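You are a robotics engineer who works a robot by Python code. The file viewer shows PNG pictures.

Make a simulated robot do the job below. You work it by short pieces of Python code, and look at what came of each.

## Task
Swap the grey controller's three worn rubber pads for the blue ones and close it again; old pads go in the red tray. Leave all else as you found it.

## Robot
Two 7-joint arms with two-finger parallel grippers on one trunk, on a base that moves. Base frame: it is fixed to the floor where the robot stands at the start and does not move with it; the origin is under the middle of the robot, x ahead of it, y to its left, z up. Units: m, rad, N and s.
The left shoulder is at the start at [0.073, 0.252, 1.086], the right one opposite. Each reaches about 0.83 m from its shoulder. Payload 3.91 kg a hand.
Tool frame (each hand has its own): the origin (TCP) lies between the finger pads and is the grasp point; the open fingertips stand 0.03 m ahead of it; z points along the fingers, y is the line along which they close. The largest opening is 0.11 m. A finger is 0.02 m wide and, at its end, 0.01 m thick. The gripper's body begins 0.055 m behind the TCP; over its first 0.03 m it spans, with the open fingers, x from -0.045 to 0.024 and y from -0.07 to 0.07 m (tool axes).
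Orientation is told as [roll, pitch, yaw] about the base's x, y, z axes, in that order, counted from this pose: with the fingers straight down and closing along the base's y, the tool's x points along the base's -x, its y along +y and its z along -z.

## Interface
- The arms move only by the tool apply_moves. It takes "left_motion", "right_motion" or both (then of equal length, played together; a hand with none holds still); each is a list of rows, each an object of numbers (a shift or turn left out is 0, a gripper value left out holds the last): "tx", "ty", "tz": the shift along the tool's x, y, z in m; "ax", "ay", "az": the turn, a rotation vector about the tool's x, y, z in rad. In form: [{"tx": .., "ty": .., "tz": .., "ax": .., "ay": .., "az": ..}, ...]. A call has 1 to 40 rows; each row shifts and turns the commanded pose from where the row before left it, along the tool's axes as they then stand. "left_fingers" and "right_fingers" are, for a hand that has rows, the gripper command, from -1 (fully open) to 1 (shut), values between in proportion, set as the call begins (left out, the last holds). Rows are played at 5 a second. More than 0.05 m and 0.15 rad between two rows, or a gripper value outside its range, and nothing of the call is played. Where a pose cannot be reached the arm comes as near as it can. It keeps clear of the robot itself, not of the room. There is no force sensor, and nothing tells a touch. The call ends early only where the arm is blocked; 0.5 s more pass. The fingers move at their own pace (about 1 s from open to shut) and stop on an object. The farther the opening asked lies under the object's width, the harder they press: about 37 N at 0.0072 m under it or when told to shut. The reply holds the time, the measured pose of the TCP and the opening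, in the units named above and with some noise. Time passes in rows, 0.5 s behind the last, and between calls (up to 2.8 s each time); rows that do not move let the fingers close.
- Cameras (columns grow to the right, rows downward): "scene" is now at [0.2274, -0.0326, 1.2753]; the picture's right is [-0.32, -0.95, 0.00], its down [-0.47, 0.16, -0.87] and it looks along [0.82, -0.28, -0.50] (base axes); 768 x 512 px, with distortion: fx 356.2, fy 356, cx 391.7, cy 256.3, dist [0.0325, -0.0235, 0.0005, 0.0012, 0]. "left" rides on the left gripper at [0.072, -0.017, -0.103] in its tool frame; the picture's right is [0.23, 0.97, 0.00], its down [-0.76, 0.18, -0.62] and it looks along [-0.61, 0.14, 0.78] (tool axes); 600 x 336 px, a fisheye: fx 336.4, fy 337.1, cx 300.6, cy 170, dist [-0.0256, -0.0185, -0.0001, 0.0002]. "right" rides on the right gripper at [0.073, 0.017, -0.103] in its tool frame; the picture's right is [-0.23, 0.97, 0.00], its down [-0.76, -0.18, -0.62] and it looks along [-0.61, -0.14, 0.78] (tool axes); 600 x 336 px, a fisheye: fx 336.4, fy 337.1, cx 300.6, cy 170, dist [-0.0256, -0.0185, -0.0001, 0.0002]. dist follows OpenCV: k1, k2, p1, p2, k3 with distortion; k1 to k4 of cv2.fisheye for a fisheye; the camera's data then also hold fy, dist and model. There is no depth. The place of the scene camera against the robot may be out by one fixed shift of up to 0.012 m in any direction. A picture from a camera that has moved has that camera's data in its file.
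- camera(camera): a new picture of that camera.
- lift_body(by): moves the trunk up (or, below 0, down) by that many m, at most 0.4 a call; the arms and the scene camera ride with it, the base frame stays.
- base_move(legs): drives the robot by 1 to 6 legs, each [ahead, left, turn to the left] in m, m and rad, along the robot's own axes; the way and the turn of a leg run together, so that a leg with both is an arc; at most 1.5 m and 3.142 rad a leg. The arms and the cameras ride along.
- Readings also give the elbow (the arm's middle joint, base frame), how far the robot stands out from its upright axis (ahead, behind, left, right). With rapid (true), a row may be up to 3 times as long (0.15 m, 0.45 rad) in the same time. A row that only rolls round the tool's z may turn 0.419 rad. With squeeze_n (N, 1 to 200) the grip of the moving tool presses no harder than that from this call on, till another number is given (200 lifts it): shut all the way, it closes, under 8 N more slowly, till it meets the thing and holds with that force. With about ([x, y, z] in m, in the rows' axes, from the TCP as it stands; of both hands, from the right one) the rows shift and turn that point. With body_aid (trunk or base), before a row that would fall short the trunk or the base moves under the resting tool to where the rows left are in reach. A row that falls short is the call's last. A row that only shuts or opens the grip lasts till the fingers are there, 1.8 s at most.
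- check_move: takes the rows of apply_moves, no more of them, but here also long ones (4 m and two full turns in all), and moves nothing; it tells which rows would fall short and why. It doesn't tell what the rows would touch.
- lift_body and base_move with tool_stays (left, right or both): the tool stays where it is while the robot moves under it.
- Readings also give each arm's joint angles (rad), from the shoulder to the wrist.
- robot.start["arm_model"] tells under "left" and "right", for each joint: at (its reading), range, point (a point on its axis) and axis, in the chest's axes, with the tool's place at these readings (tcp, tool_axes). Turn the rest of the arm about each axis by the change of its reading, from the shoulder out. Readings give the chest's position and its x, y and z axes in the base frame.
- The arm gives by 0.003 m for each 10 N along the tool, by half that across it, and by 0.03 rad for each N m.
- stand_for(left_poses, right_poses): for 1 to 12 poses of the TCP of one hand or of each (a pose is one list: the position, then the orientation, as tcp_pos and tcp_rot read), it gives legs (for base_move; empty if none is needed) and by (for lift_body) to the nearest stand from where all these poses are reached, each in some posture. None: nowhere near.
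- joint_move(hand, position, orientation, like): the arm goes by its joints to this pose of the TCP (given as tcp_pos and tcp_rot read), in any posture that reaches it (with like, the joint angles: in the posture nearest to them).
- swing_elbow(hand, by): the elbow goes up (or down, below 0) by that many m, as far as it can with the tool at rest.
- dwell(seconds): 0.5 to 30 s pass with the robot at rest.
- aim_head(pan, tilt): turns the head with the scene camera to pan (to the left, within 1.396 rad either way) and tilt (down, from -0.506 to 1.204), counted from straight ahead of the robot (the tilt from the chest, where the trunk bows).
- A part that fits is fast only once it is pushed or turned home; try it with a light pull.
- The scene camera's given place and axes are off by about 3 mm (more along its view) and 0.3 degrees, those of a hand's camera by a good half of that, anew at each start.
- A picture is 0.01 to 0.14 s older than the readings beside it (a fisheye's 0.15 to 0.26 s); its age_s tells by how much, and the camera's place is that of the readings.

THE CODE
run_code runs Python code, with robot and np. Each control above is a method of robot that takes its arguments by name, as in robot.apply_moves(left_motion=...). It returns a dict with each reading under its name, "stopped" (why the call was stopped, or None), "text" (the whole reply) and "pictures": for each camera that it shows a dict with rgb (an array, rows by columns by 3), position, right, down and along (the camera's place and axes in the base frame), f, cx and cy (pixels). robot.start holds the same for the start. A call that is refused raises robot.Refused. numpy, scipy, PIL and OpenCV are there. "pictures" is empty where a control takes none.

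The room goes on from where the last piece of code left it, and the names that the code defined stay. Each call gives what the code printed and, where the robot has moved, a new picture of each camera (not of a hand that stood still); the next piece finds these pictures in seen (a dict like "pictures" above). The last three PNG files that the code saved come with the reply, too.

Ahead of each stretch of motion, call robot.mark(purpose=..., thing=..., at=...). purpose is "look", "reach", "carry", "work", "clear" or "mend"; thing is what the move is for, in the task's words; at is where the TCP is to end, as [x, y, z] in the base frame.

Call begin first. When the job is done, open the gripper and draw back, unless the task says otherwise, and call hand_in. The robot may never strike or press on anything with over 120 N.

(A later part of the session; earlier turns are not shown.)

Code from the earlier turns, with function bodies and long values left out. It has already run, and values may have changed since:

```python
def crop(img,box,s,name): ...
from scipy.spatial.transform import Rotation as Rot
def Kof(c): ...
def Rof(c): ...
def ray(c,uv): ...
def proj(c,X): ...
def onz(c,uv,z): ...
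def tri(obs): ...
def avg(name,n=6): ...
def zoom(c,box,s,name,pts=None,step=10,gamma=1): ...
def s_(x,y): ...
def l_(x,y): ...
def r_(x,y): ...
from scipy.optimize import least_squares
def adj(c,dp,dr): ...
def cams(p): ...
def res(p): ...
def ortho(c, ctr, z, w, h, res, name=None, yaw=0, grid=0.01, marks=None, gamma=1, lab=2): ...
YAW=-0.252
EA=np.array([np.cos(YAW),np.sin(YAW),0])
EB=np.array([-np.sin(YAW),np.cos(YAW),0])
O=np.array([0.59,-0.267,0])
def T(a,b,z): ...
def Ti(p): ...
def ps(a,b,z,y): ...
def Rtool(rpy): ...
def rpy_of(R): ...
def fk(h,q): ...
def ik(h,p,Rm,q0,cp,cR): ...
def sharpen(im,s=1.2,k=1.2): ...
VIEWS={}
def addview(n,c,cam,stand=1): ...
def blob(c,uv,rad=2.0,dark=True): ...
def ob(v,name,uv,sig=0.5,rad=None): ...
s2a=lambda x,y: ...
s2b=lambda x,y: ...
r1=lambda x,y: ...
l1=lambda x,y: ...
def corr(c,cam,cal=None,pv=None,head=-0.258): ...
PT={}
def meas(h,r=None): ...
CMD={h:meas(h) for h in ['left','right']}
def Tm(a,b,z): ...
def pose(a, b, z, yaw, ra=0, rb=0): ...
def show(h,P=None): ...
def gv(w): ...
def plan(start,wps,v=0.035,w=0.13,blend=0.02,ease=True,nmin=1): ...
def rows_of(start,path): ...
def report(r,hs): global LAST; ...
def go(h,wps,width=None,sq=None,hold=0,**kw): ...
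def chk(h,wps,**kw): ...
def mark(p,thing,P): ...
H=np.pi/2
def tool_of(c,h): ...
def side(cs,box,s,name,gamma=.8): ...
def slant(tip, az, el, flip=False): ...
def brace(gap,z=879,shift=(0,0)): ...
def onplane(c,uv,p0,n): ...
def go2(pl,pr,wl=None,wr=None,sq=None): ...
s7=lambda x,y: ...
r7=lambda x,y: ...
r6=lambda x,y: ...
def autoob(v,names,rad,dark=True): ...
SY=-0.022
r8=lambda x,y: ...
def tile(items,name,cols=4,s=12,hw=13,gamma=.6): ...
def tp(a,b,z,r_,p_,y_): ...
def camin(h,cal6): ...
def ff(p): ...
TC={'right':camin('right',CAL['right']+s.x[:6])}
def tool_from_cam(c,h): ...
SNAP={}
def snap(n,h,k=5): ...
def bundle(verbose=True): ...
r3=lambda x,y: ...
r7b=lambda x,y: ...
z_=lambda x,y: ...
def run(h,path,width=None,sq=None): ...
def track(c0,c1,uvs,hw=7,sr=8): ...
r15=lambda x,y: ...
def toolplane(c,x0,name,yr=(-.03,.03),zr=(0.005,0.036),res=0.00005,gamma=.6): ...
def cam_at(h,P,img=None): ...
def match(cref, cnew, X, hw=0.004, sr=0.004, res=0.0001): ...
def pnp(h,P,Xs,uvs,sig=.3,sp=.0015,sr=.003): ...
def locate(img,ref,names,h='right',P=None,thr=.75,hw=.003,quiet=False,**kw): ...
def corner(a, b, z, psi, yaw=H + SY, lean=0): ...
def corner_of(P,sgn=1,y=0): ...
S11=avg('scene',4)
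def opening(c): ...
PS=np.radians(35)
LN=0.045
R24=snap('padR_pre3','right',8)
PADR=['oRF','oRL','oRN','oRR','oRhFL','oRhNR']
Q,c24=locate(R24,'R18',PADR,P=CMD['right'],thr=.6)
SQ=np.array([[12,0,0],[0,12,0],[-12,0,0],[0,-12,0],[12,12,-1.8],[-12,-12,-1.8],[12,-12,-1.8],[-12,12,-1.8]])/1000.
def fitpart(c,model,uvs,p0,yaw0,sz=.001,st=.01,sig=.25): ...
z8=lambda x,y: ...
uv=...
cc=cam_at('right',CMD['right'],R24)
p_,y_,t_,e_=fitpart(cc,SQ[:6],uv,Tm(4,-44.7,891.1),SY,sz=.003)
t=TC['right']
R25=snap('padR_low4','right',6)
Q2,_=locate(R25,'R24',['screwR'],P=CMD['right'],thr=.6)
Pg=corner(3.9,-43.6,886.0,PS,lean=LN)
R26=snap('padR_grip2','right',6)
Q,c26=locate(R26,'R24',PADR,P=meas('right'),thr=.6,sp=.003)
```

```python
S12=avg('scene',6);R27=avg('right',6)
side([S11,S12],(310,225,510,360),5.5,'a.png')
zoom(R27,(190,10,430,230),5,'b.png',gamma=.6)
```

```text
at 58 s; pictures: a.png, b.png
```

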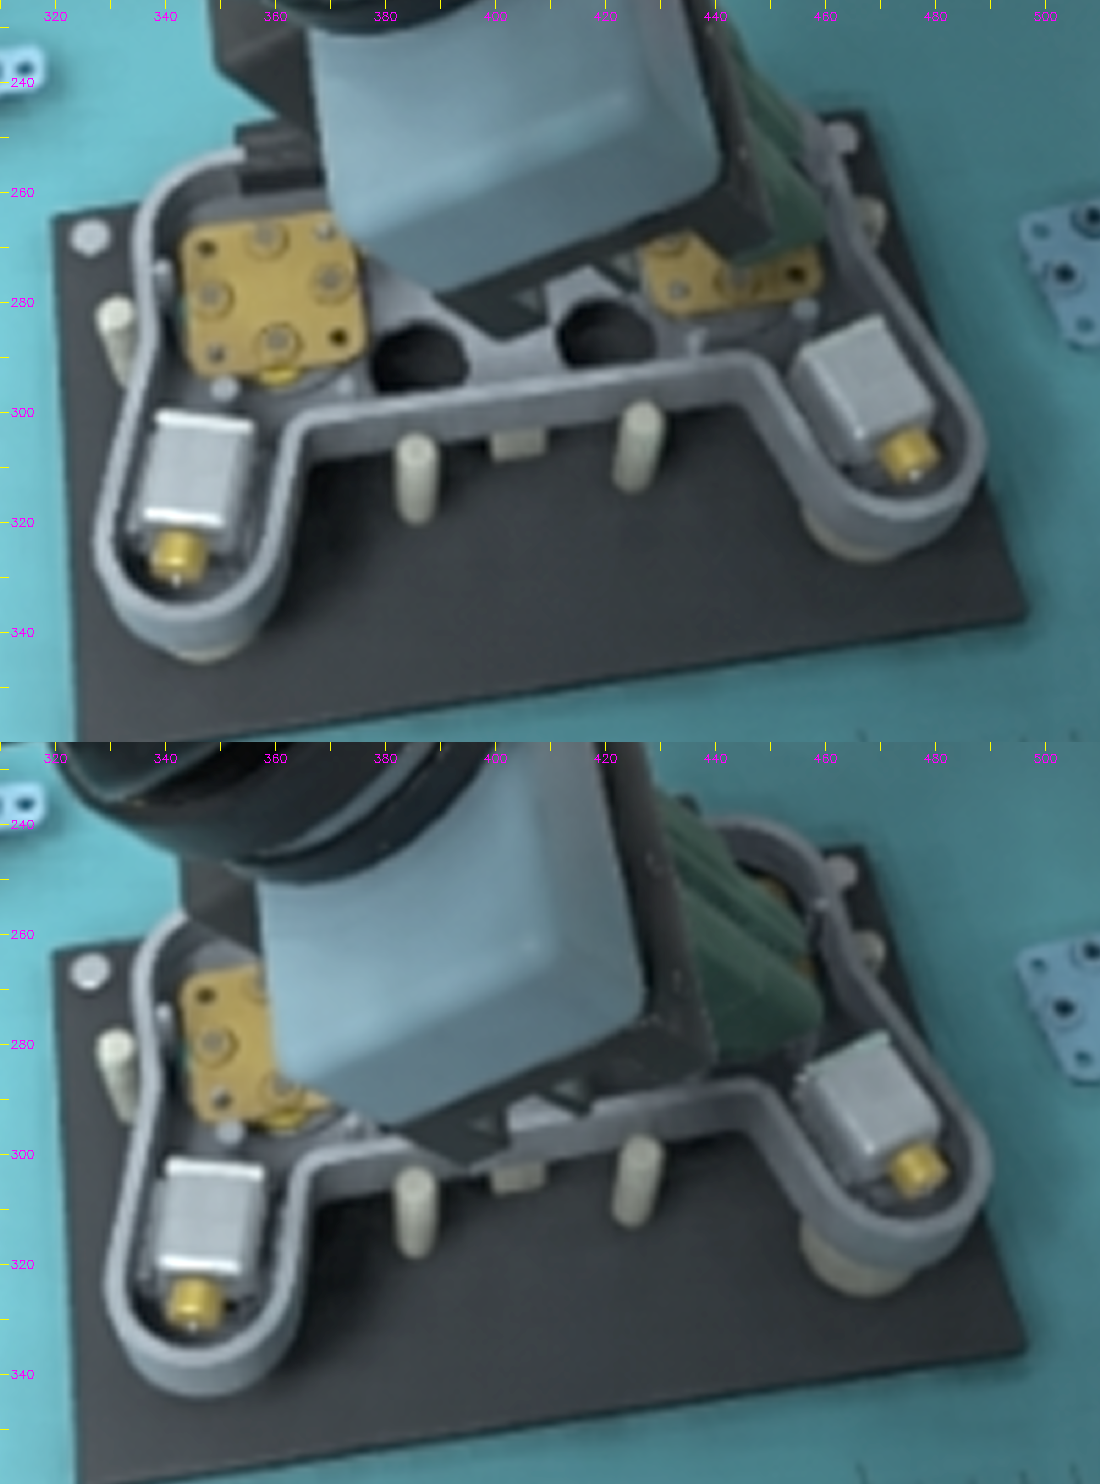

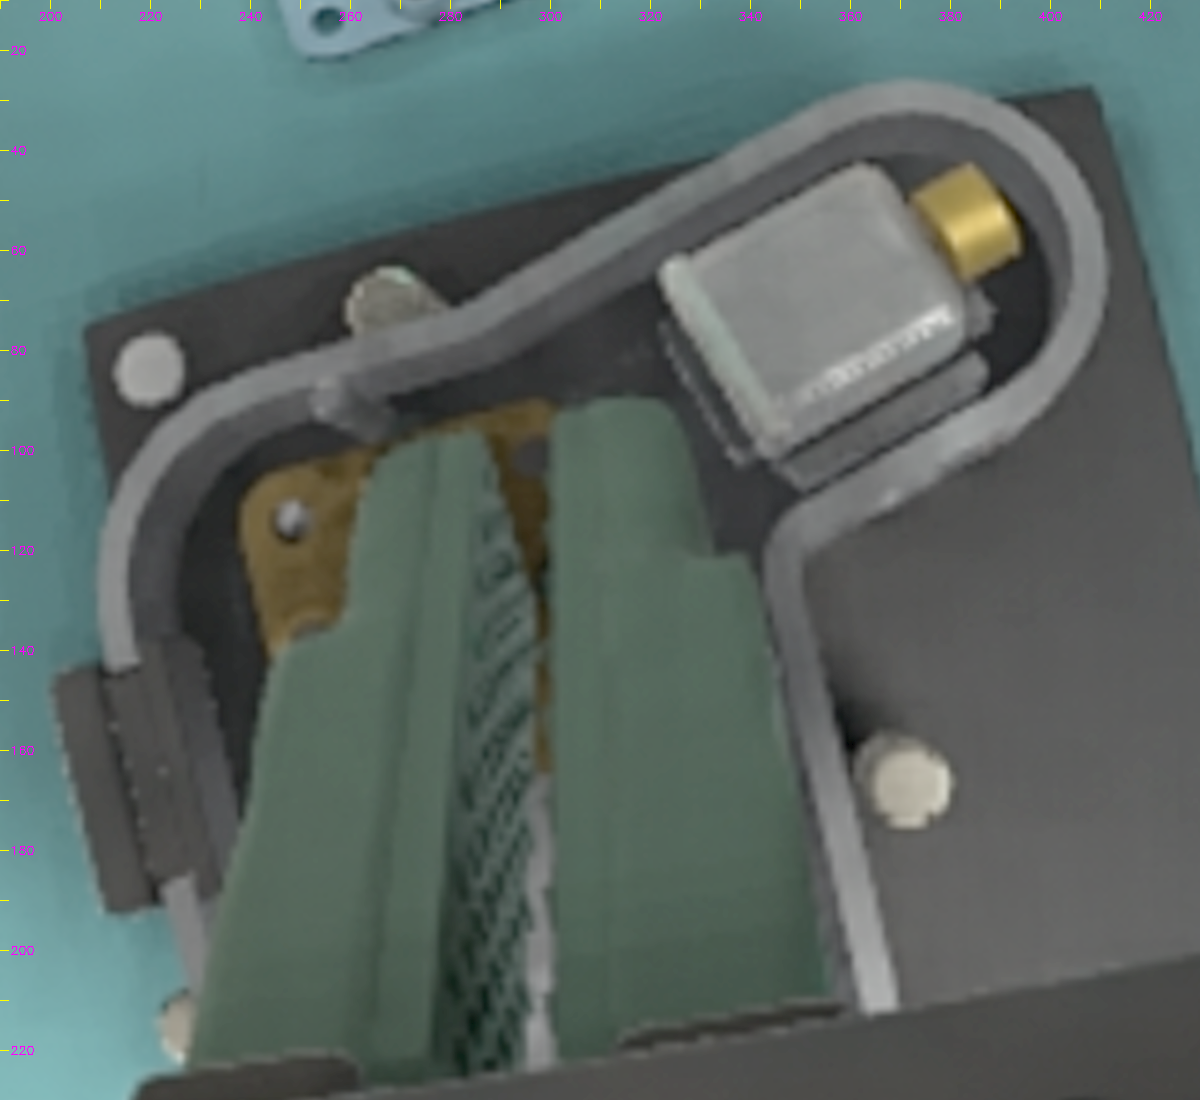

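```python
mark('mend','worn right pad',corner(-6,-43.6,905,PS,lean=LN))
p1=plan(CMD['right'],[corner(-7.5,-43.6,889.5,PS,lean=LN)],nmin=4,ease=False)
p1+=plan(p1[-1],[corner(-7.5,-43.6,906,PS,lean=LN)],nmin=3)
r=run('right',p1+[p1[-1]],width=9,sq=25)
R28=snap('after_mishap','right',6);S13=avg('scene',6)
side([S11,S13],(310,225,510,360),5.5,'a.png')
zoom(R28,(190,10,430,230),5,'b.png',gamma=.6)
```

```text
t59.5 right [ -9.4 -35.9 935.3] rpy [-0.06   0.611  1.516] err [-0.7 -0.7  0.4] [-0.001 -0.004  0.002] w 9.9
at 59 s; pictures: scene, right, a.png, b.png
```

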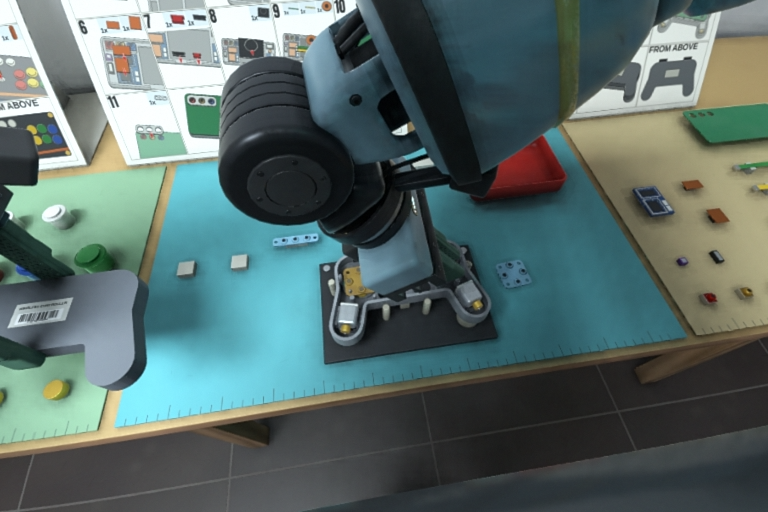

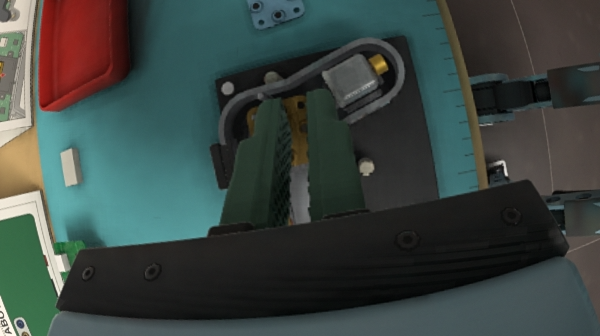

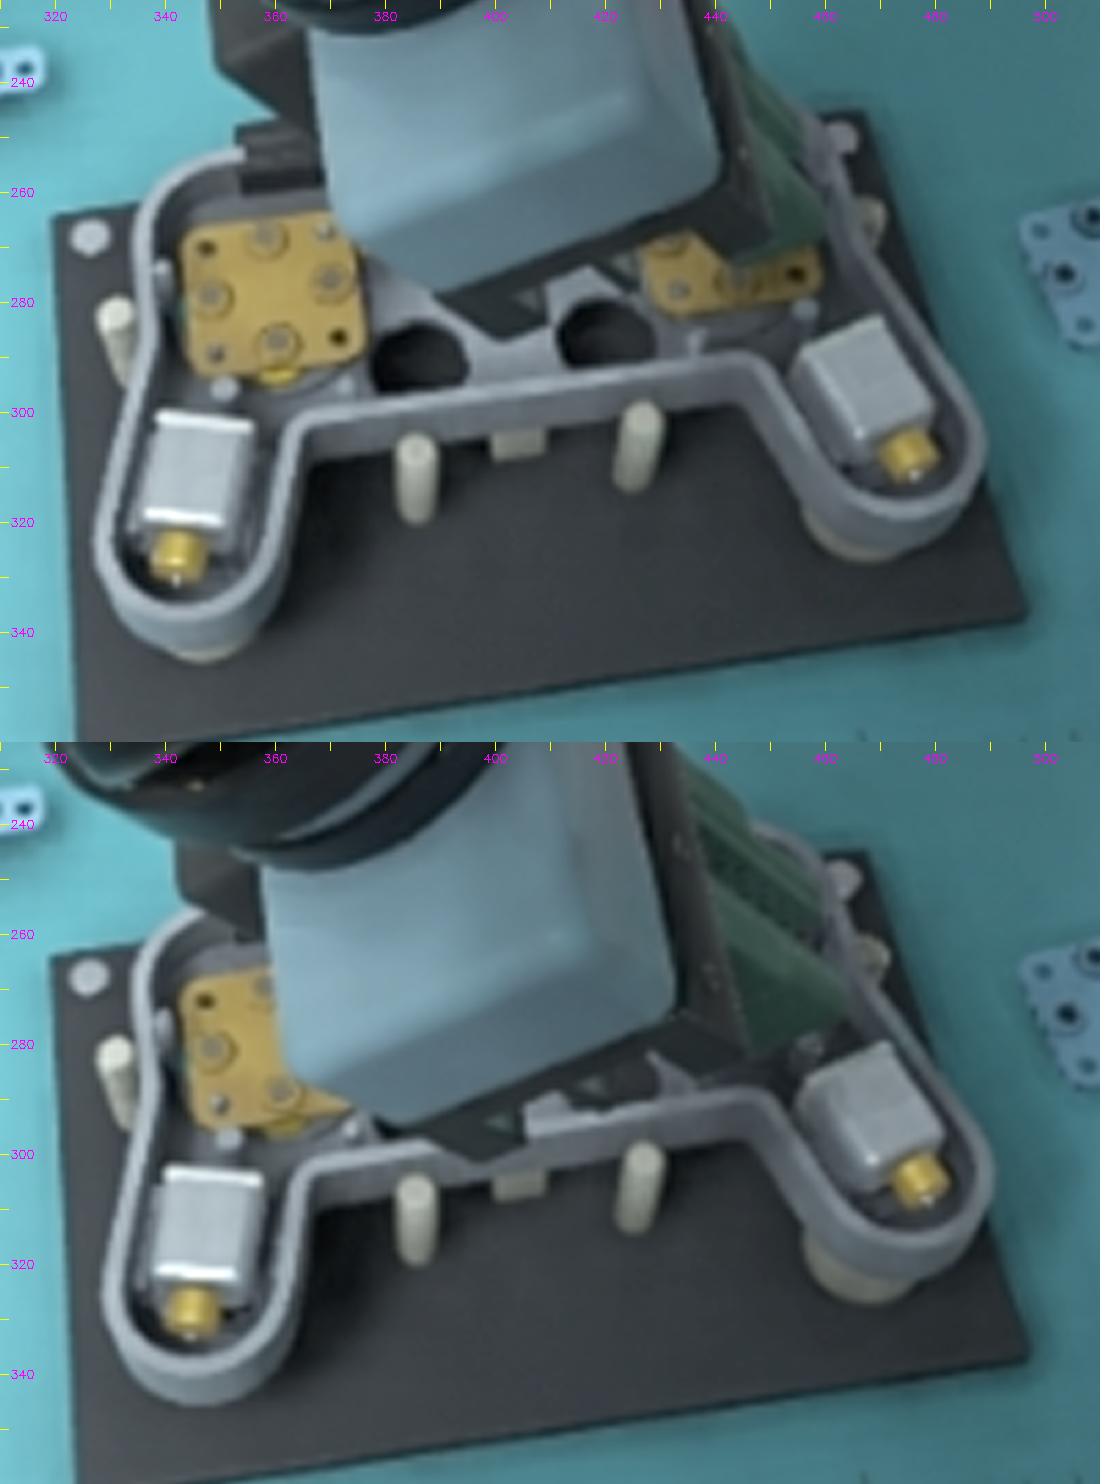

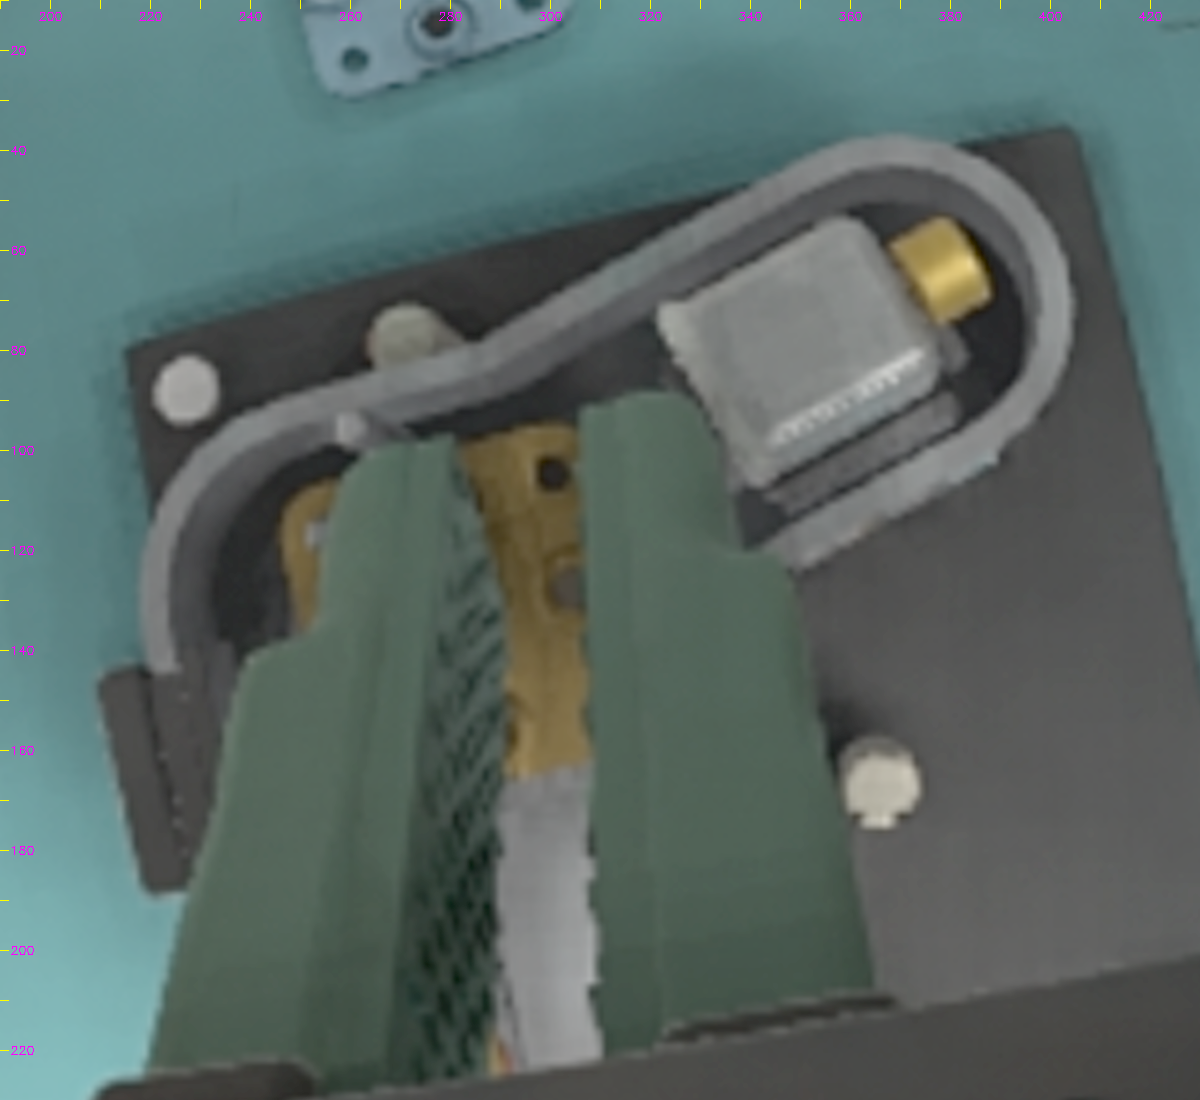

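```python
c24=VIEWS['R24']['cc']
for n,u,z in [('jFR',None,0)]: pass
PT['jigA']=onz(c24,z8(62,104),0.8585);PT['pegR']=onz(c24,z8(562,88),0.8877)
for n,img,P in (('R25',R25,SNAP['padR_low4']['meas']),('R27',R27,SNAP['padR_grip2']['meas']),('R28',R28,CMD['right'])):
    print(n,corner_of(P))
zoom(R24,(215,0,460,130),5.5,'a.png',gamma=.6,pts=[proj(c24,PT[k]) for k in ('plate FR','plate BR','screwR','q2L','q2N','q2F')])
zoom(R25,(215,0,460,130),5.5,'b.png',gamma=.6)
# scale check by jig landmarks that cannot move
J=['screwR','jigA','pegR','q2L']
PT['q2h']=onz(c24,(273.5,12),0.8562)
for n,img,P in (('R25',R25,SNAP['padR_low4']['meas']),('R27',R27,SNAP['padR_grip2']['meas']),('R28',R28,CMD['right'])):
    Q,_=locate(img,'R24',['screwR','jigA','plate FR','q2L','pegR'],P=P,thr=.5,sp=.003,sr=.003,hw=.004);print(n,corner_of(Q))
```

```text
R25 [  4.32 -42.93 889.98]
R27 [ -6.06 -43.46 890.07]
R28 [ -7.5 -43.6 906. ]
seen at right [  1.8 -35.4 920. ] rpy [-0.065  0.616  1.509] screwR 0.1 jigA 0.1 plate FR 0.1 pegR 0.2
R25 [  3.17 -44.03 891.14]
seen at right [ -6.5 -34.8 918.8] rpy [-0.025  0.621  1.526] screwR 0.1 jigA 0.1 plate FR 0.1 q2L 0.3 pegR 0.5
R27 [ -6.14 -43.53 889.95]
seen at right [ -9.5 -35.6 932.5] rpy [-0.054  0.612  1.517] screwR 0.1 jigA 0.1 plate FR 0.0 q2L 0.2 pegR 0.3
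R28 [ -8.41 -44.05 903.68]
at 59 s; pictures: a.png, b.png
```

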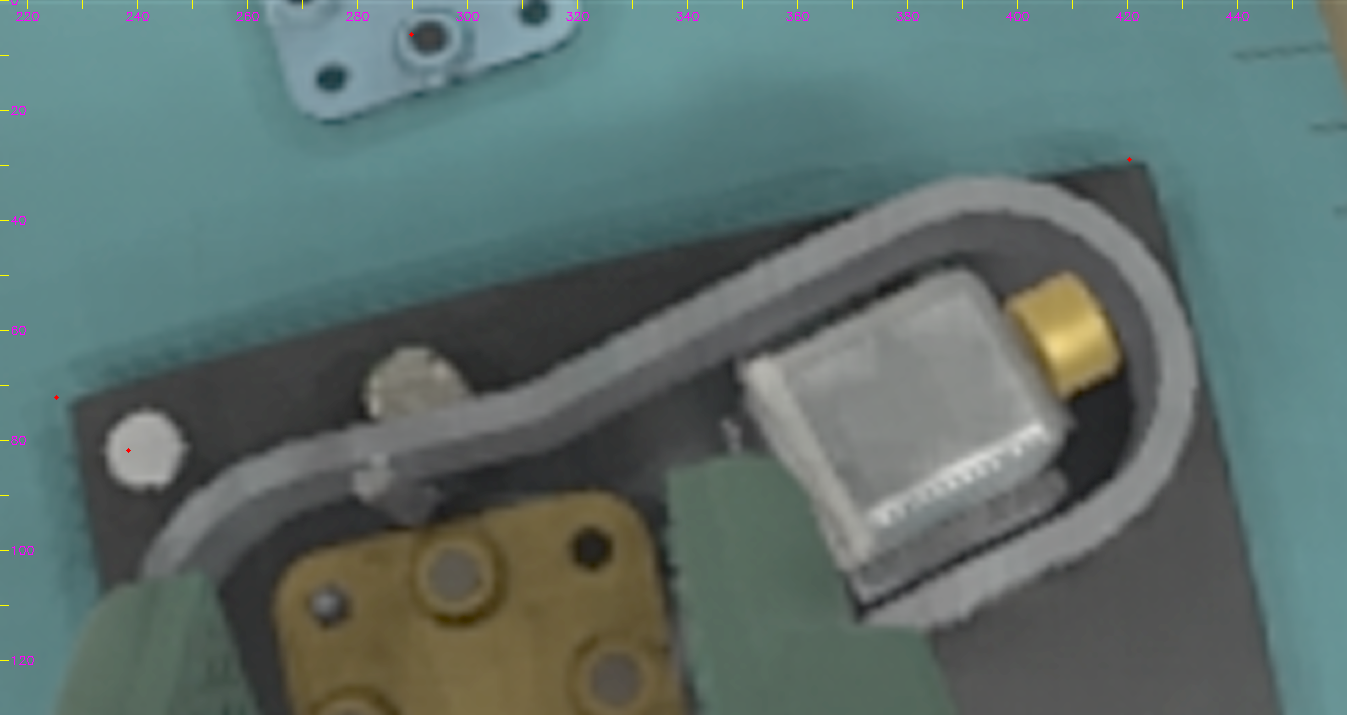

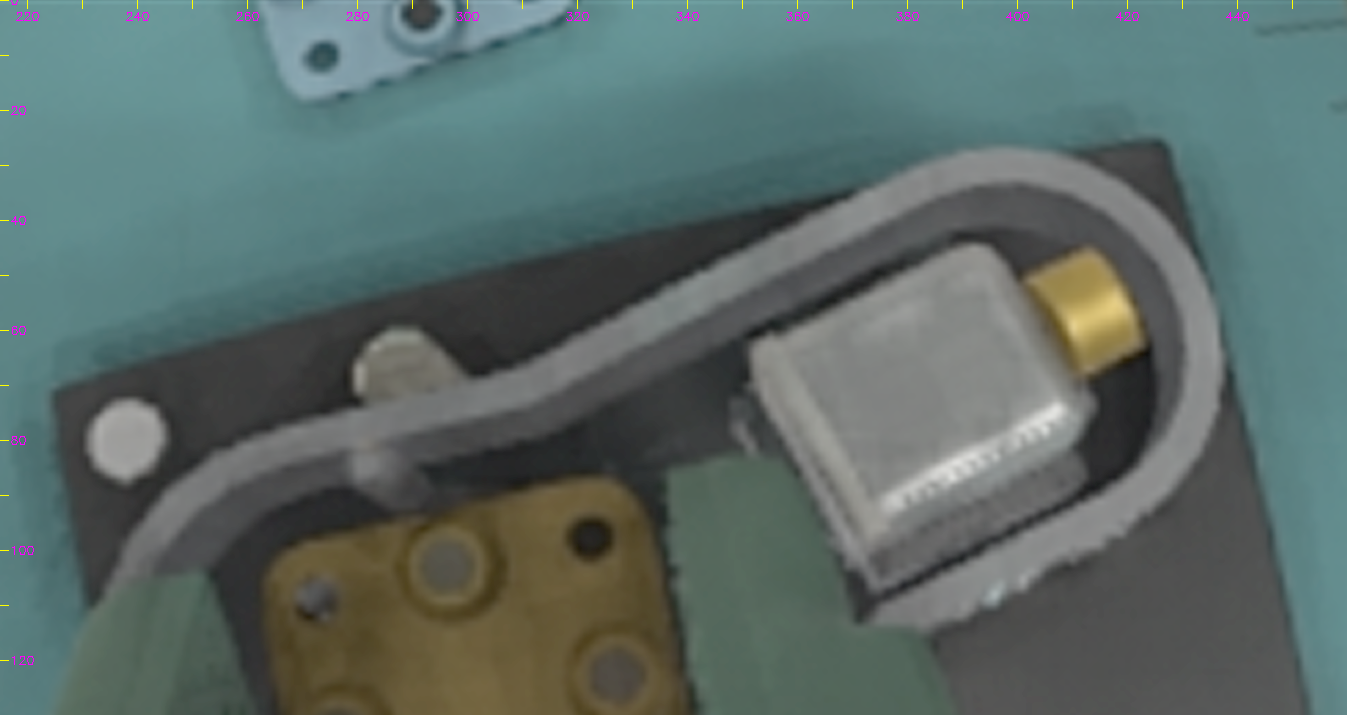

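```python
R29=avg('right',3)
Q,_=locate(R29,'R24',['screwR','jigA','plate FR','q2L','pegR'],P=CMD['right'],thr=.5,sp=.003,sr=.003,hw=.004);print(corner_of(Q))
TIP=np.array([-0.00125,0,0.0285])
def gpose(a,b,z,yaw,lean=0):
    R0_=Rtool([0,0,YAW+yaw]);R=Rot.from_rotvec(lean*R0_[:,0]).as_matrix()@R0_
    return Tm(a,b,z)-R@TIP,R
def tip_of(P,y=0): return np.round(Ti(P[0]+P[1]@(TIP+np.array([0,y/1000,0])))*1000,2)
SY=0.025;LS=np.radians(11)
Pc=gpose(17.5,0,902,H+SY,LS);print(tip_of(Pc,7),tip_of(Pc,-7))
mark('reach','worn strip pad',gpose(17.5,0,887,H+SY,LS))
r=go('right',[corner(5,-25,915,0.3,lean=0.1),Pc],width=15,sq=37,hold=3)
R30=snap('strip_pre','right',8)
zoom(R30,(210,0,400,220),5.5,'a.png',gamma=.6)
```

```text
seen at right [ -9.5 -35.6 932.5] rpy [-0.054  0.612  1.517] screwR 0.1 jigA 0.1 plate FR 0.1 q2L 0.2 pegR 0.3
[ -8.4  -44.06 903.66]
[ 10.63  -0.17 900.66] [ 24.37   0.17 903.34]
t61.3 right [ 12.5   1.2 929.9] rpy [-0.187  0.     1.592] err [ 0.4  2.5 -0.1] [-0.     0.005 -0.004] w 14.6
at 61 s; pictures: scene, right, a.png
```

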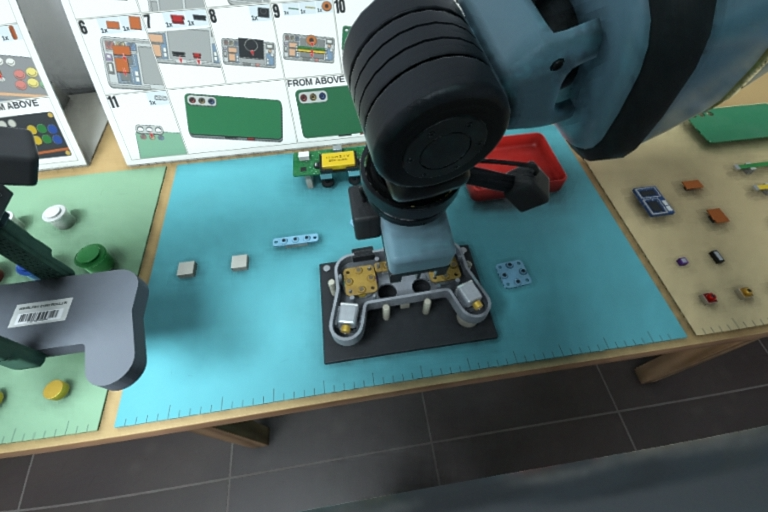

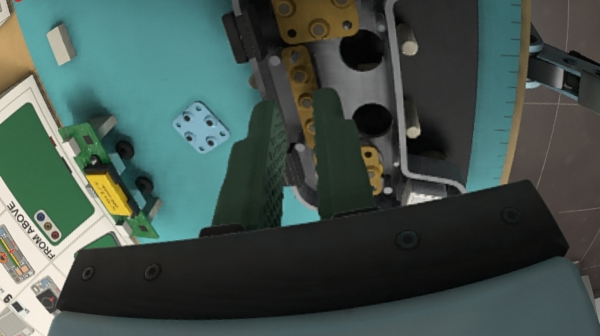

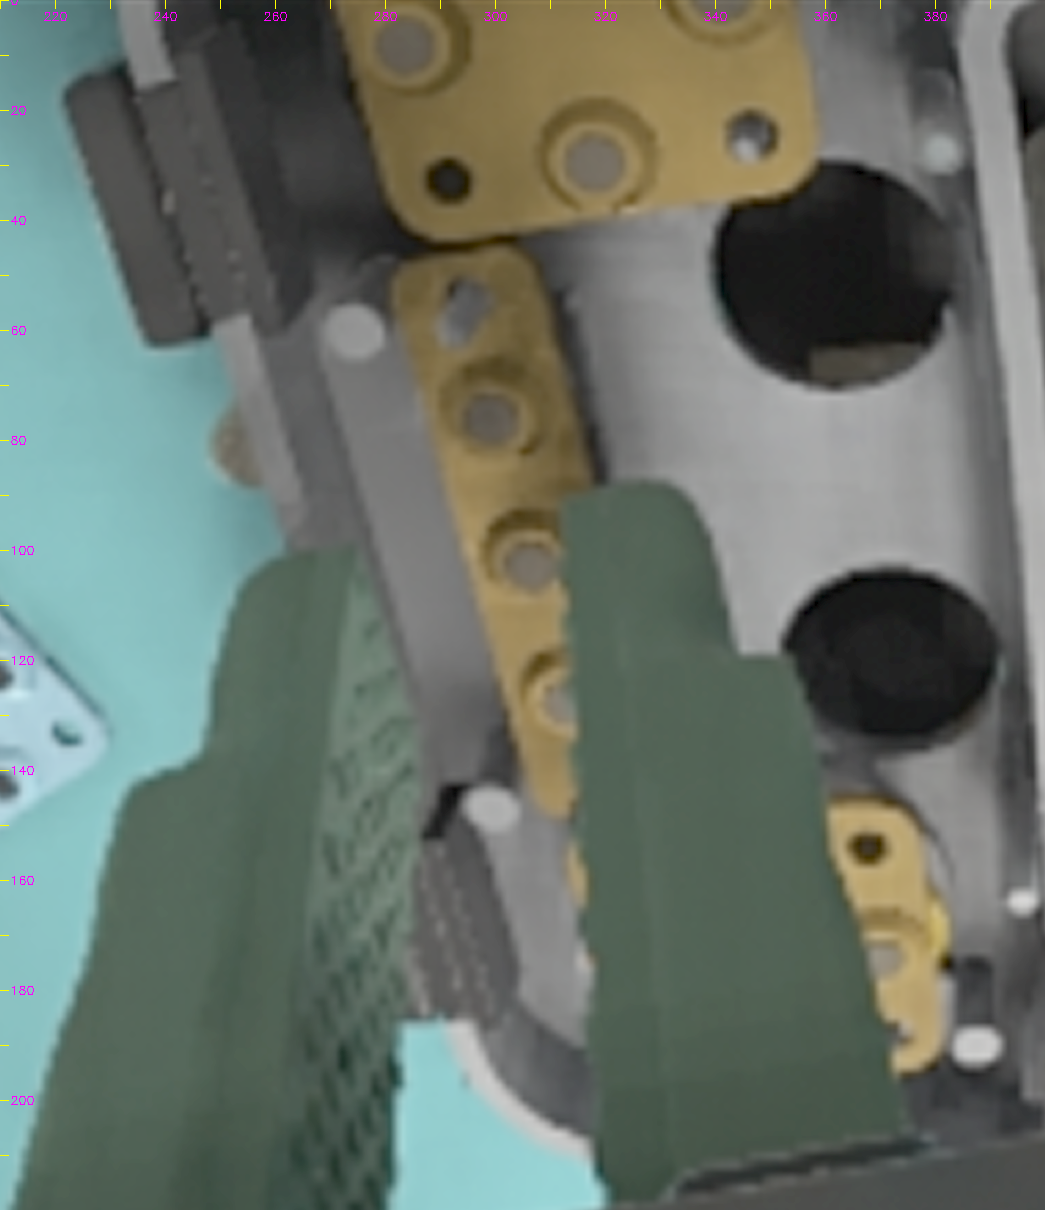

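```python
Rz=lambda y:np.array([[np.cos(y),-np.sin(y),0],[np.sin(y),np.cos(y),0],[0,0,1]])
SH0=np.array([5.05,1.2,-0.0215])
def toshell(p,sh=SH0): q=Ti(p)*1000-np.array([sh[0],sh[1],0]);return Rz(-sh[2])@q
def fromshell(u,sh): return Tm(*(Rz(sh[2])@np.array(u,float)+np.array([sh[0],sh[1],0])))
for k in ['oRF','oRL','oRN','oRR','oRhFL','oRhNR','pRFR','pLFR','oLF','oSL','oSM','oSR','postL','postR','supRL','supFR','fpinL','fpinR','spinL','spinR','rimRR','rimLR']: print(k,toshell(PT[k]).round(1))
SP={}
for s,n in ((-1,'R'),(1,'L')):
    v=45.9*s
    for k,(du,dv) in dict(F=(12,0),N=(-12,0),L=(0,12),R=(0,-12)).items(): SP['o'+n+k]=(du,v+dv,891.1)
    SP['o'+n+'hFL']=(12,v+12,889.3);SP['o'+n+'hNR']=(-12,v-12,889.3);SP['p'+n+'FR']=(12,v-12,890.4);SP['p'+n+'NL']=(-12,v+12,890.4)
    SP['post'+n]=(12,23.95*s,896.7);SP['supR'+n]=(21.3,24.1*s,892.2);SP['supF'+n]=(-21.1,56.7*s,892.2);SP['fpin'+n]=(-26.4,34.1*s,898.2);SP['spin'+n]=(4,66.3*s,898.2);SP['oS'+n]=(12,13.9*s,891.1)
SP['oSM']=(12,0,891.1);SP['rimRR']=(30.5,-48.2,894.7);SP['rimRL']=(30.5,-27.4,894.7);SP['rimLR']=(30.5,27.4,894.7);SP['rimLL']=(30.5,48.2,894.7)
SH=np.array([5.5,0.5,0.025])
def solve(h,P,sobs,wobs={},sh0=None,sp=.0008,sr=.003,ssh=(3,3,.05),sig=.4,img=None,quiet=False):
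    sh0=SH if sh0 is None else sh0
    mk=lambda p:((P[0]+p[:3],Rot.from_rotvec(p[3:6]).as_matrix()@P[1]),sh0+p[6:]*np.array([1000,1000,1]))
    uv=np.array(list(sobs.values())+list(wobs.values()),float)
    def pr(p):
        Q,sh=mk(p);return proj(cam_at(h,Q),np.array([fromshell(SP[k],sh) for k in sobs]+[PT[k] for k in wobs]))-uv
    def f(p):
        e=pr(p)/sig;return np.r_[(e/(1+(e/2)**2)**.25).ravel(),p[:3]/sp,p[3:6]/sr,p[6:]*np.array([1000,1000,1])/ssh]
    s=least_squares(f,np.zeros(9),x_scale=.001);Q,sh=mk(s.x)
    if not quiet: print('hand',show(h,Q),'off',np.round(Ti(O+s.x[:3])*1000,2),np.round([s.x[3:6]@EA,s.x[3:6]@EB,s.x[5]],4),'shell',sh.round(3),'\n  ',' '.join('%s %.1f'%(k,e) for k,e in zip(list(sobs)+list(wobs),np.linalg.norm(pr(s.x),axis=1))))
    return Q,sh
def dots(img,c,names,rad,dark=True): return {n:blob(img,proj(c,PT[n]),rad,dark) for n in names}
z_=lambda x,y:(210+x/5.5,y/5.5)
so={k:z_(*v) for k,v in dict(oRF=(406,45),oRL=(594,162),oRhFL=(449,181),oSR=(492,412),oSM=(529,563),postR=(458,330),supRR=(354,333),supRL=(492,810),supFL=(977,1046),fpinL=(1022,902),fpinR=(941,152),oLhNR=(868,848),oLN=(881,957),rimRR=(155,80),rimRL=(232,320),pRNL=(747,147)).items()}
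wo=dots(R30,cam_at('right',CMD['right']),['q1FL','q1FR','q1NL','q1NR'],3.2)
Q,SH=solve('right',CMD['right'],so,wo)
print('tip',tip_of(Q),'cmd',tip_of(CMD['right']),'strip',Ti(fromshell(SP['oSM'],SH))*1000)
```

```text
oRF [ 12.1 -46.1 891.1]
oRL [  0.  -33.9 891. ]
oRN [-12.4 -45.9 891.3]
oRR [  0.1 -57.8 890.8]
oRhFL [ 12.2 -33.9 889.2]
oRhNR [-11.8 -57.8 889.3]
pRFR [ 11.9 -58.2 890.4]
pLFR [ 12.4  34.  890.3]
oLF [ 11.9  45.9 891.1]
oSL [ 12.1  14.  891.3]
oSM [ 12.1  -0.  891. ]
oSR [ 12.1 -13.9 891. ]
postL [ 12.   24.3 896.6]
postR [ 11.9 -23.7 896.7]
supRL [ 21.3  24.1 892.3]
supFR [-21.1 -56.7 892.1]
fpinL [-26.2  34.7 897.7]
fpinR [-26.7 -33.6 898.6]
spinL [  4.   66.5 898.6]
spinR [  3.9 -66.1 897.9]
rimRR [ 30.5 -48.2 894.7]
rimLR [ 30.6  27.3 894.8]
hand right [ 13.4  -2.1 929.6] rpy [-0.194  0.001  1.594] off [ 1.27 -0.72 -0.4 ] [-0.0014 -0.002  -0.0017] shell [ 4.681 -0.371  0.021] 
   oRF 0.6 oRL 0.7 oRhFL 0.6 oSR 1.6 oSM 1.3 postR 0.4 supRR 1.4 supRL 0.7 supFL 0.4 fpinL 0.2 fpinR 1.0 oLhNR 0.5 oLN 0.7 rimRR 0.3 rimRL 0.2 pRNL 1.1 q1FL 0.3 q1FR 0.2 q1NL 0.0 q1NR 0.1
tip [ 18.83  -0.77 901.61] cmd [ 17.5   0.  902. ] strip [ 16.6782  -0.1175 891.1   ]
at 61 s; pictures: none, as the robot has not moved
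```

```python
cQ=cam_at('right',Q,R30);print([np.round(Ti(onz(cQ,so[k],.8911))*1000,2) for k in ('oSR','oSM')])
REF30=cQ
def autoshell(img,cref,shref,names,P,sh,h='right',hw=.003,thr=.7,sr=.0025):
    c=cam_at(h,P,img);out={}
    for n in names:
        X0=fromshell(SP[n],shref);X1=fromshell(SP[n],sh);c2=adj(c,X0-X1,np.zeros(3));uv,m=match(cref,c2,X0,hw,sr)
        if m>thr and 3<uv[0]<597 and 3<uv[1]<333: out[n]=uv
    return out
SH30=SH.copy()
Pg=gpose(14.9,0.6,887.0,H+0.022,LS)
mark('reach','worn strip pad',Pg)
r=go('right',[gpose(14.9,0.6,898,H+0.022,LS),Pg],v=0.004,ease=False,hold=2)
R31=snap('strip_low','right',6)
so1=autoshell(R31,REF30,SH30,list(so),CMD['right'],SH)
Q1,SH1=solve('right',CMD['right'],so1,dots(R31,cam_at('right',CMD['right']),['q1FL','q1FR','q1NL','q1NR'],3.2),sp=.0015)
print('tip',tip_of(Q1),'cmd',tip_of(CMD['right']),'strip',Ti(fromshell(SP['oSM'],SH1))*1000)
zoom(R31,(230,30,370,170),8,'a.png',gamma=.6)
```

```text
[array([ 17.5 , -14.51, 891.1 ]), array([ 17.3 ,  -0.21, 891.1 ])]
t62.6 right [  9.5  -1.2 915.3] rpy [-0.187  0.     1.592] err [ 0.  -0.4  0.3] [-0.     0.005 -0.001] w 14.6
hand right [ 10.   -1.2 914.1] rpy [-0.192  0.001  1.592] off [ 0.54 -0.39 -0.91] [-0.0006 -0.     -0.0003] shell [ 4.424 -0.318  0.022] 
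   oRF 0.2 oRL 0.4 oRhFL 0.0 oSR 2.7 postR 1.4 supRR 0.7 supRL 1.1 fpinL 0.4 fpinR 0.2 rimRR 0.4 rimRL 0.6 pRNL 0.3 q1FL 0.1 q1FR 0.2 q1NL 0.1 q1NR 0.1
tip [ 15.44   0.19 886.09] cmd [ 14.9   0.6 887. ] strip [ 16.4211  -0.0538 891.1   ]
at 63 s; pictures: scene, right, a.png
```

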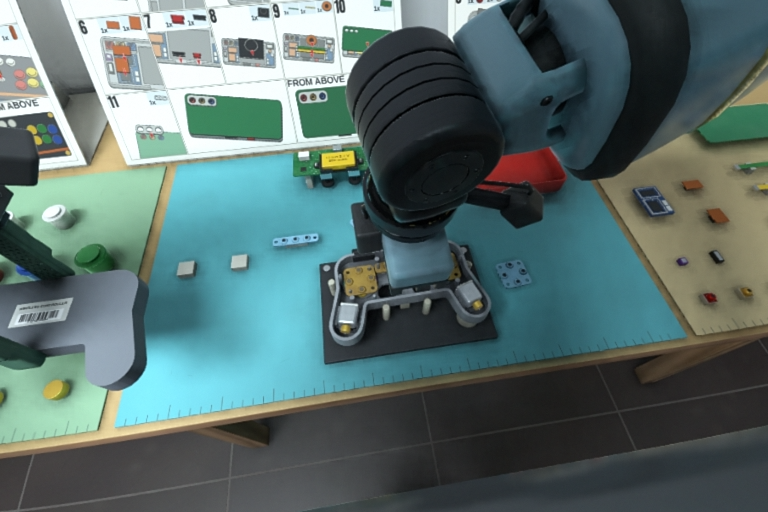

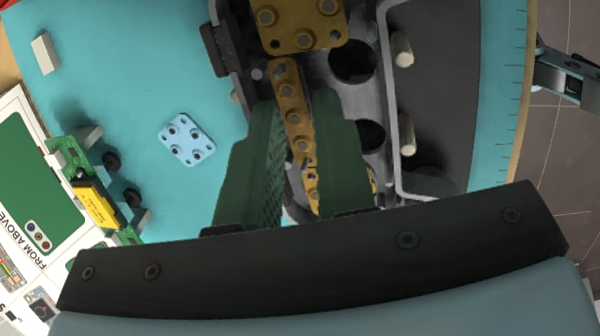

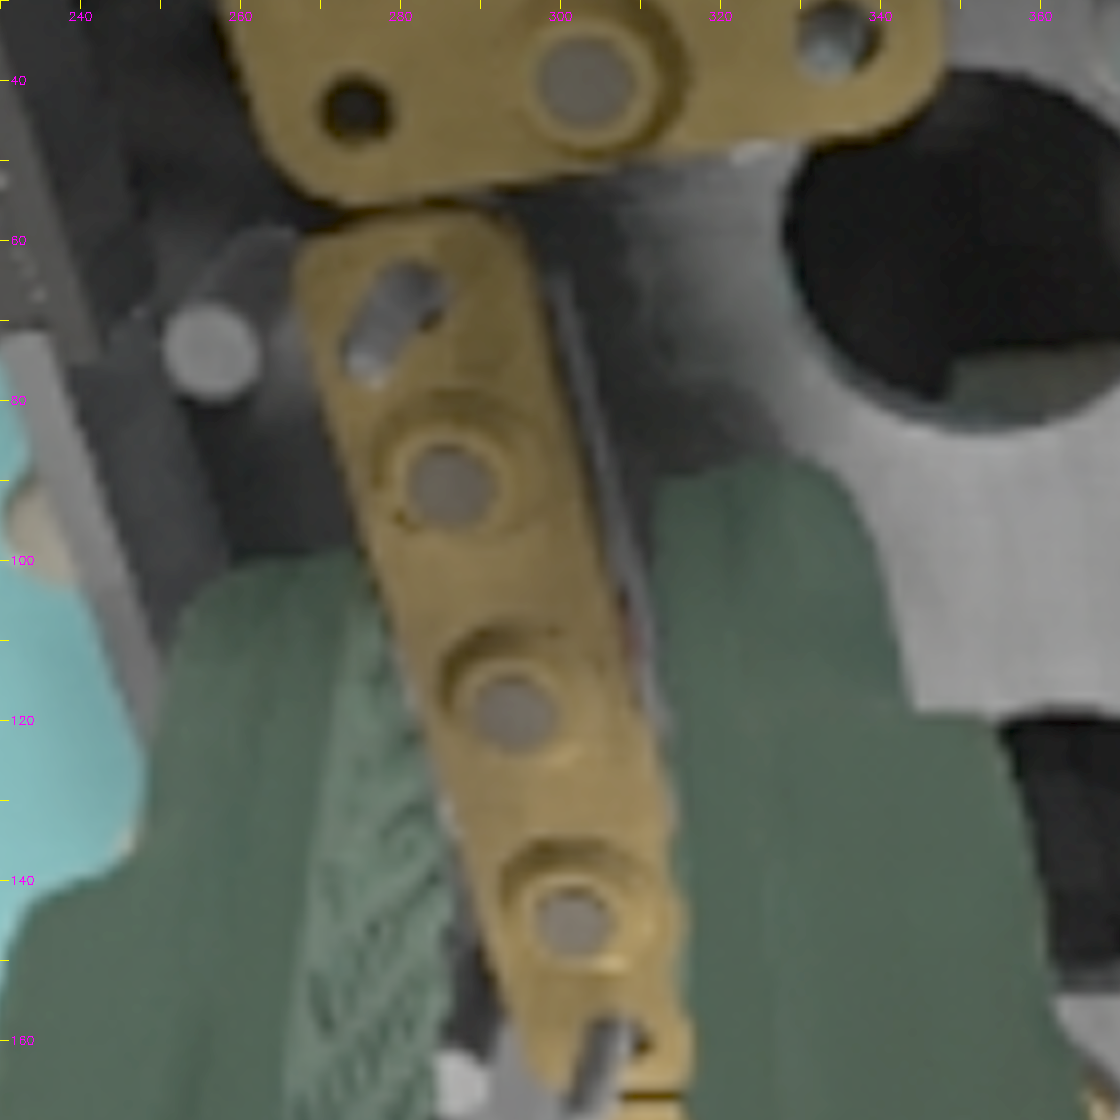

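```python
Pg=gpose(15.6,0.6,887.6,H+0.022,LS)
mark('reach','worn strip pad',Pg)
r=go('right',[Pg],width=0,sq=15,hold=3)
R32=snap('strip_grip','right',6);G_STRIP=CMD['right']
mark('carry','worn strip pad',gpose(15.6,0.6,892,H+0.022,LS))
r=go('right',[gpose(15.6,0.6,892,H+0.022,LS)],nmin=3,hold=2)
R33=snap('strip_up','right',6)
side([R32,R33],(230,30,370,170),5.5,'a.png',gamma=.6)
```

```text
t63.8 right [ 10.1  -0.5 915.3] rpy [-0.189  0.001  1.59 ] err [-0.   0.3 -0.3] [-0.001  0.003 -0.003] w 10.9
t64.9 right [  9.3   0.2 920.1] rpy [-0.19   0.002  1.588] err [-0.9  1.   0.1] [-0.002  0.002 -0.005] w 10.9
at 65 s; pictures: scene, right, a.png
```

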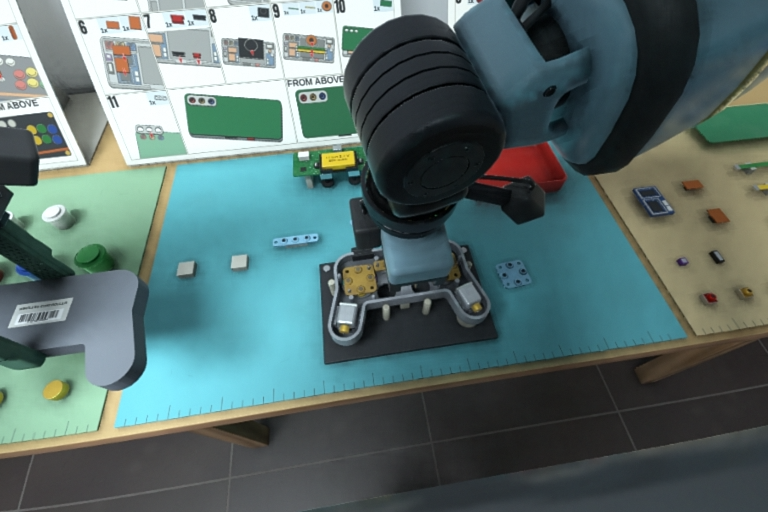

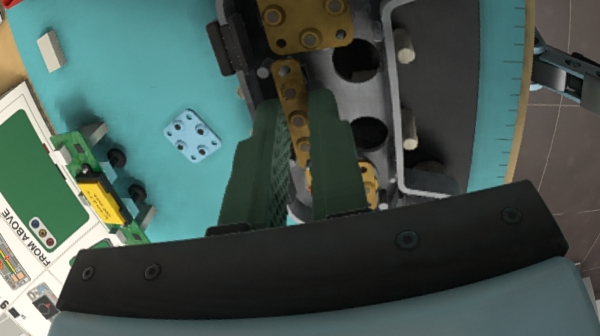

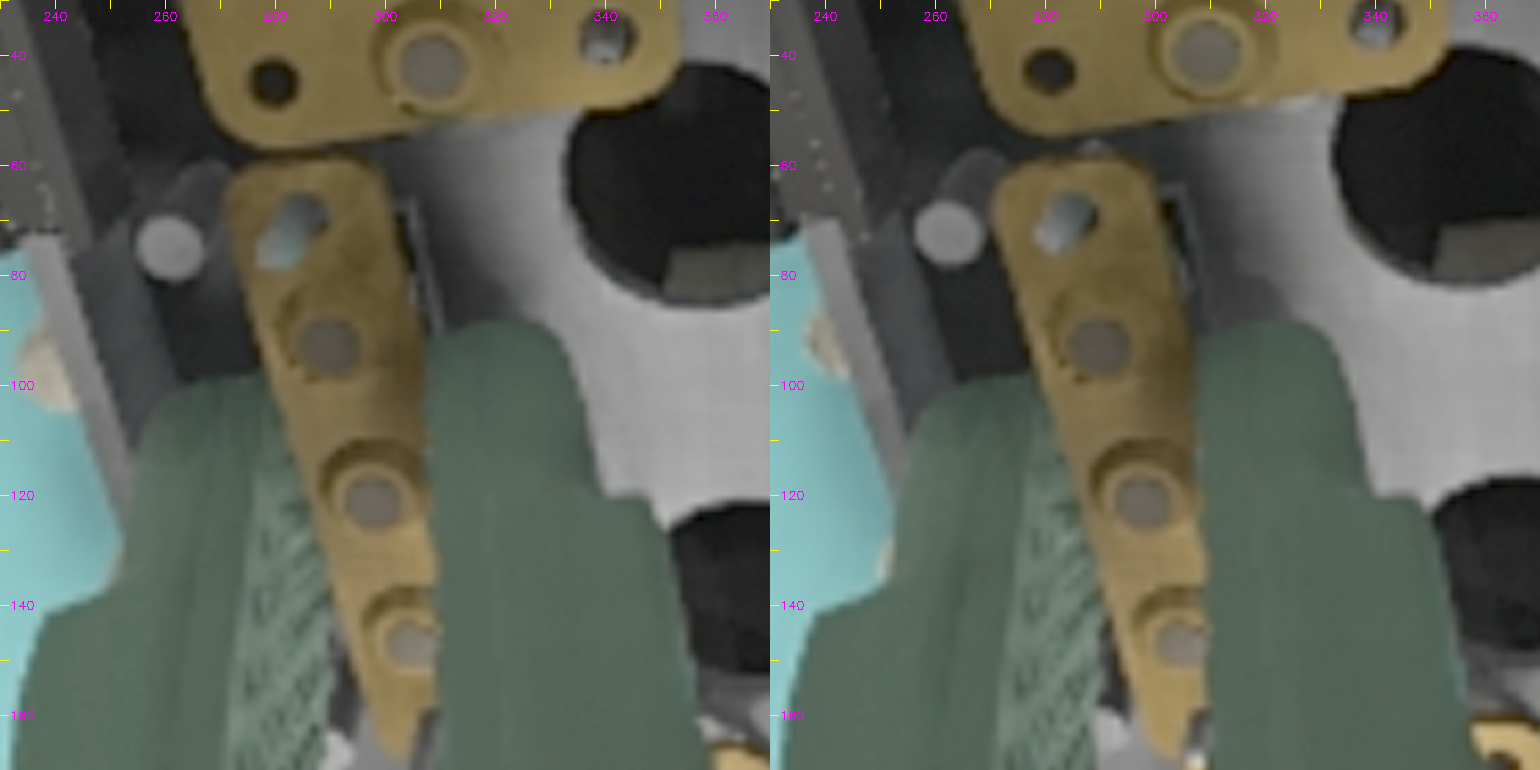

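```python
cS=VIEWS['S2']['cc'];cL=VIEWS['L1']['cc']
for us,ul in [((458.5,142.5),(117,96)),((540.5,134),(41,90)),((565,179),(38,20)),((473,190.5),(119,20))]:
    X,e=tri([(cS,us),(cL,ul)]);print(np.round(Ti(X)*1000),e,np.round(Ti(onz(cS,us,.874))*1000))
Pt=gpose(172,-160,860,0.35,LS)
chk('right',[gpose(15.6,0.6,915,H+0.022,LS),gpose(172,-160,915,0.35,LS),Pt])
mark('carry','worn strip pad',Pt)
p1=plan(CMD['right'],[gpose(15.6,0.6,901,H+0.022,LS)],nmin=2,ease=False)
p1+=plan(p1[-1],[gpose(15.6,0.6,930,H+0.022,LS),gpose(172,-160,915,0.35,LS),Pt],v=0.035,w=0.14)
r=run('right',p1+[p1[-1]])
```

```text
[ 215. -118.  875.] [array([-2.5,  1.8]), array([-3.2,  1. ])] [ 219. -124.  874.]
[ 221. -252.  870.] [array([-0.3,  0.3]), array([-0.3,  0.2])] [ 217. -249.  874.]
[ 116. -239.  879.] [array([-1.7,  1.3]), array([-1.7,  0.8])] [ 123. -247.  874.]
[ 117. -112.  879.] [array([-2.6,  1.6]), array([-3.3,  0.8])] [ 124. -118.  874.]
every row is in reach
t68.3 right [ 170.  -154.6  889.3] rpy [-0.197  0.     0.346] err [1.1 0.7 1.3] [-0.005 -0.002 -0.004] w 10.8
at 68 s; pictures: scene, right
```

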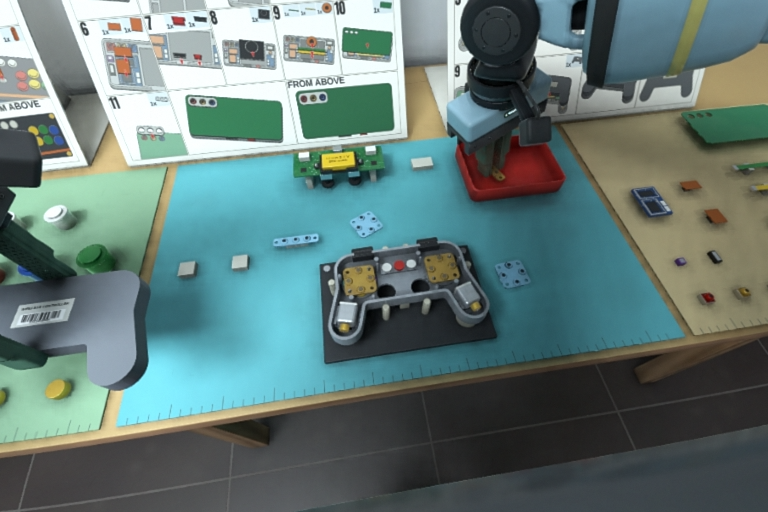

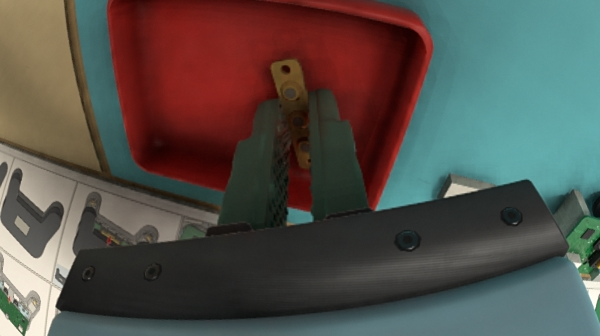

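```python
S14=avg('scene',8)
mark('clear','worn strip pad',gpose(172,-160,905,0.35,LS))
r=go('right',[],width=15,sq=37,hold=1)
LP15=np.radians(15)
def shp(u,v,z,sh=None): sh=SH if sh is None else sh;return Ti(fromshell((u,v,z),sh))*1000
SH=np.array([4.4,-0.3,0.022])
x=shp(-0.7,-45.9+12.5,902)
Pc=gpose(*x,SH[2],LP15)
mark('reach','worn right pad',gpose(x[0],x[1],888,SH[2],LP15))
r=go('right',[gpose(172,-160,920,0.35,LS),gpose(x[0]+10,x[1]-8,925,SH[2],LP15),Pc],hold=3)
R34=snap('padR_pre4','right',8)
zoom(R34,(190,0,440,200),5.5,'a.png',gamma=.6)
zoom(S14,(310,220,510,360),6,'b.png',gamma=.8)
```

```text
t68.9 right [ 170.4 -154.9  889.6] rpy [-0.19  -0.004  0.349] err [1.4 0.4 1.6] [ 0.003 -0.003 -0.001] w 14.7
t71.6 right [  3.3 -26.  929.3] rpy [-0.263  0.003  0.024] err [ 0.3  0.4 -0.2] [-0.001  0.003  0.002] w 14.8
at 72 s; pictures: scene, right, a.png, b.png
```

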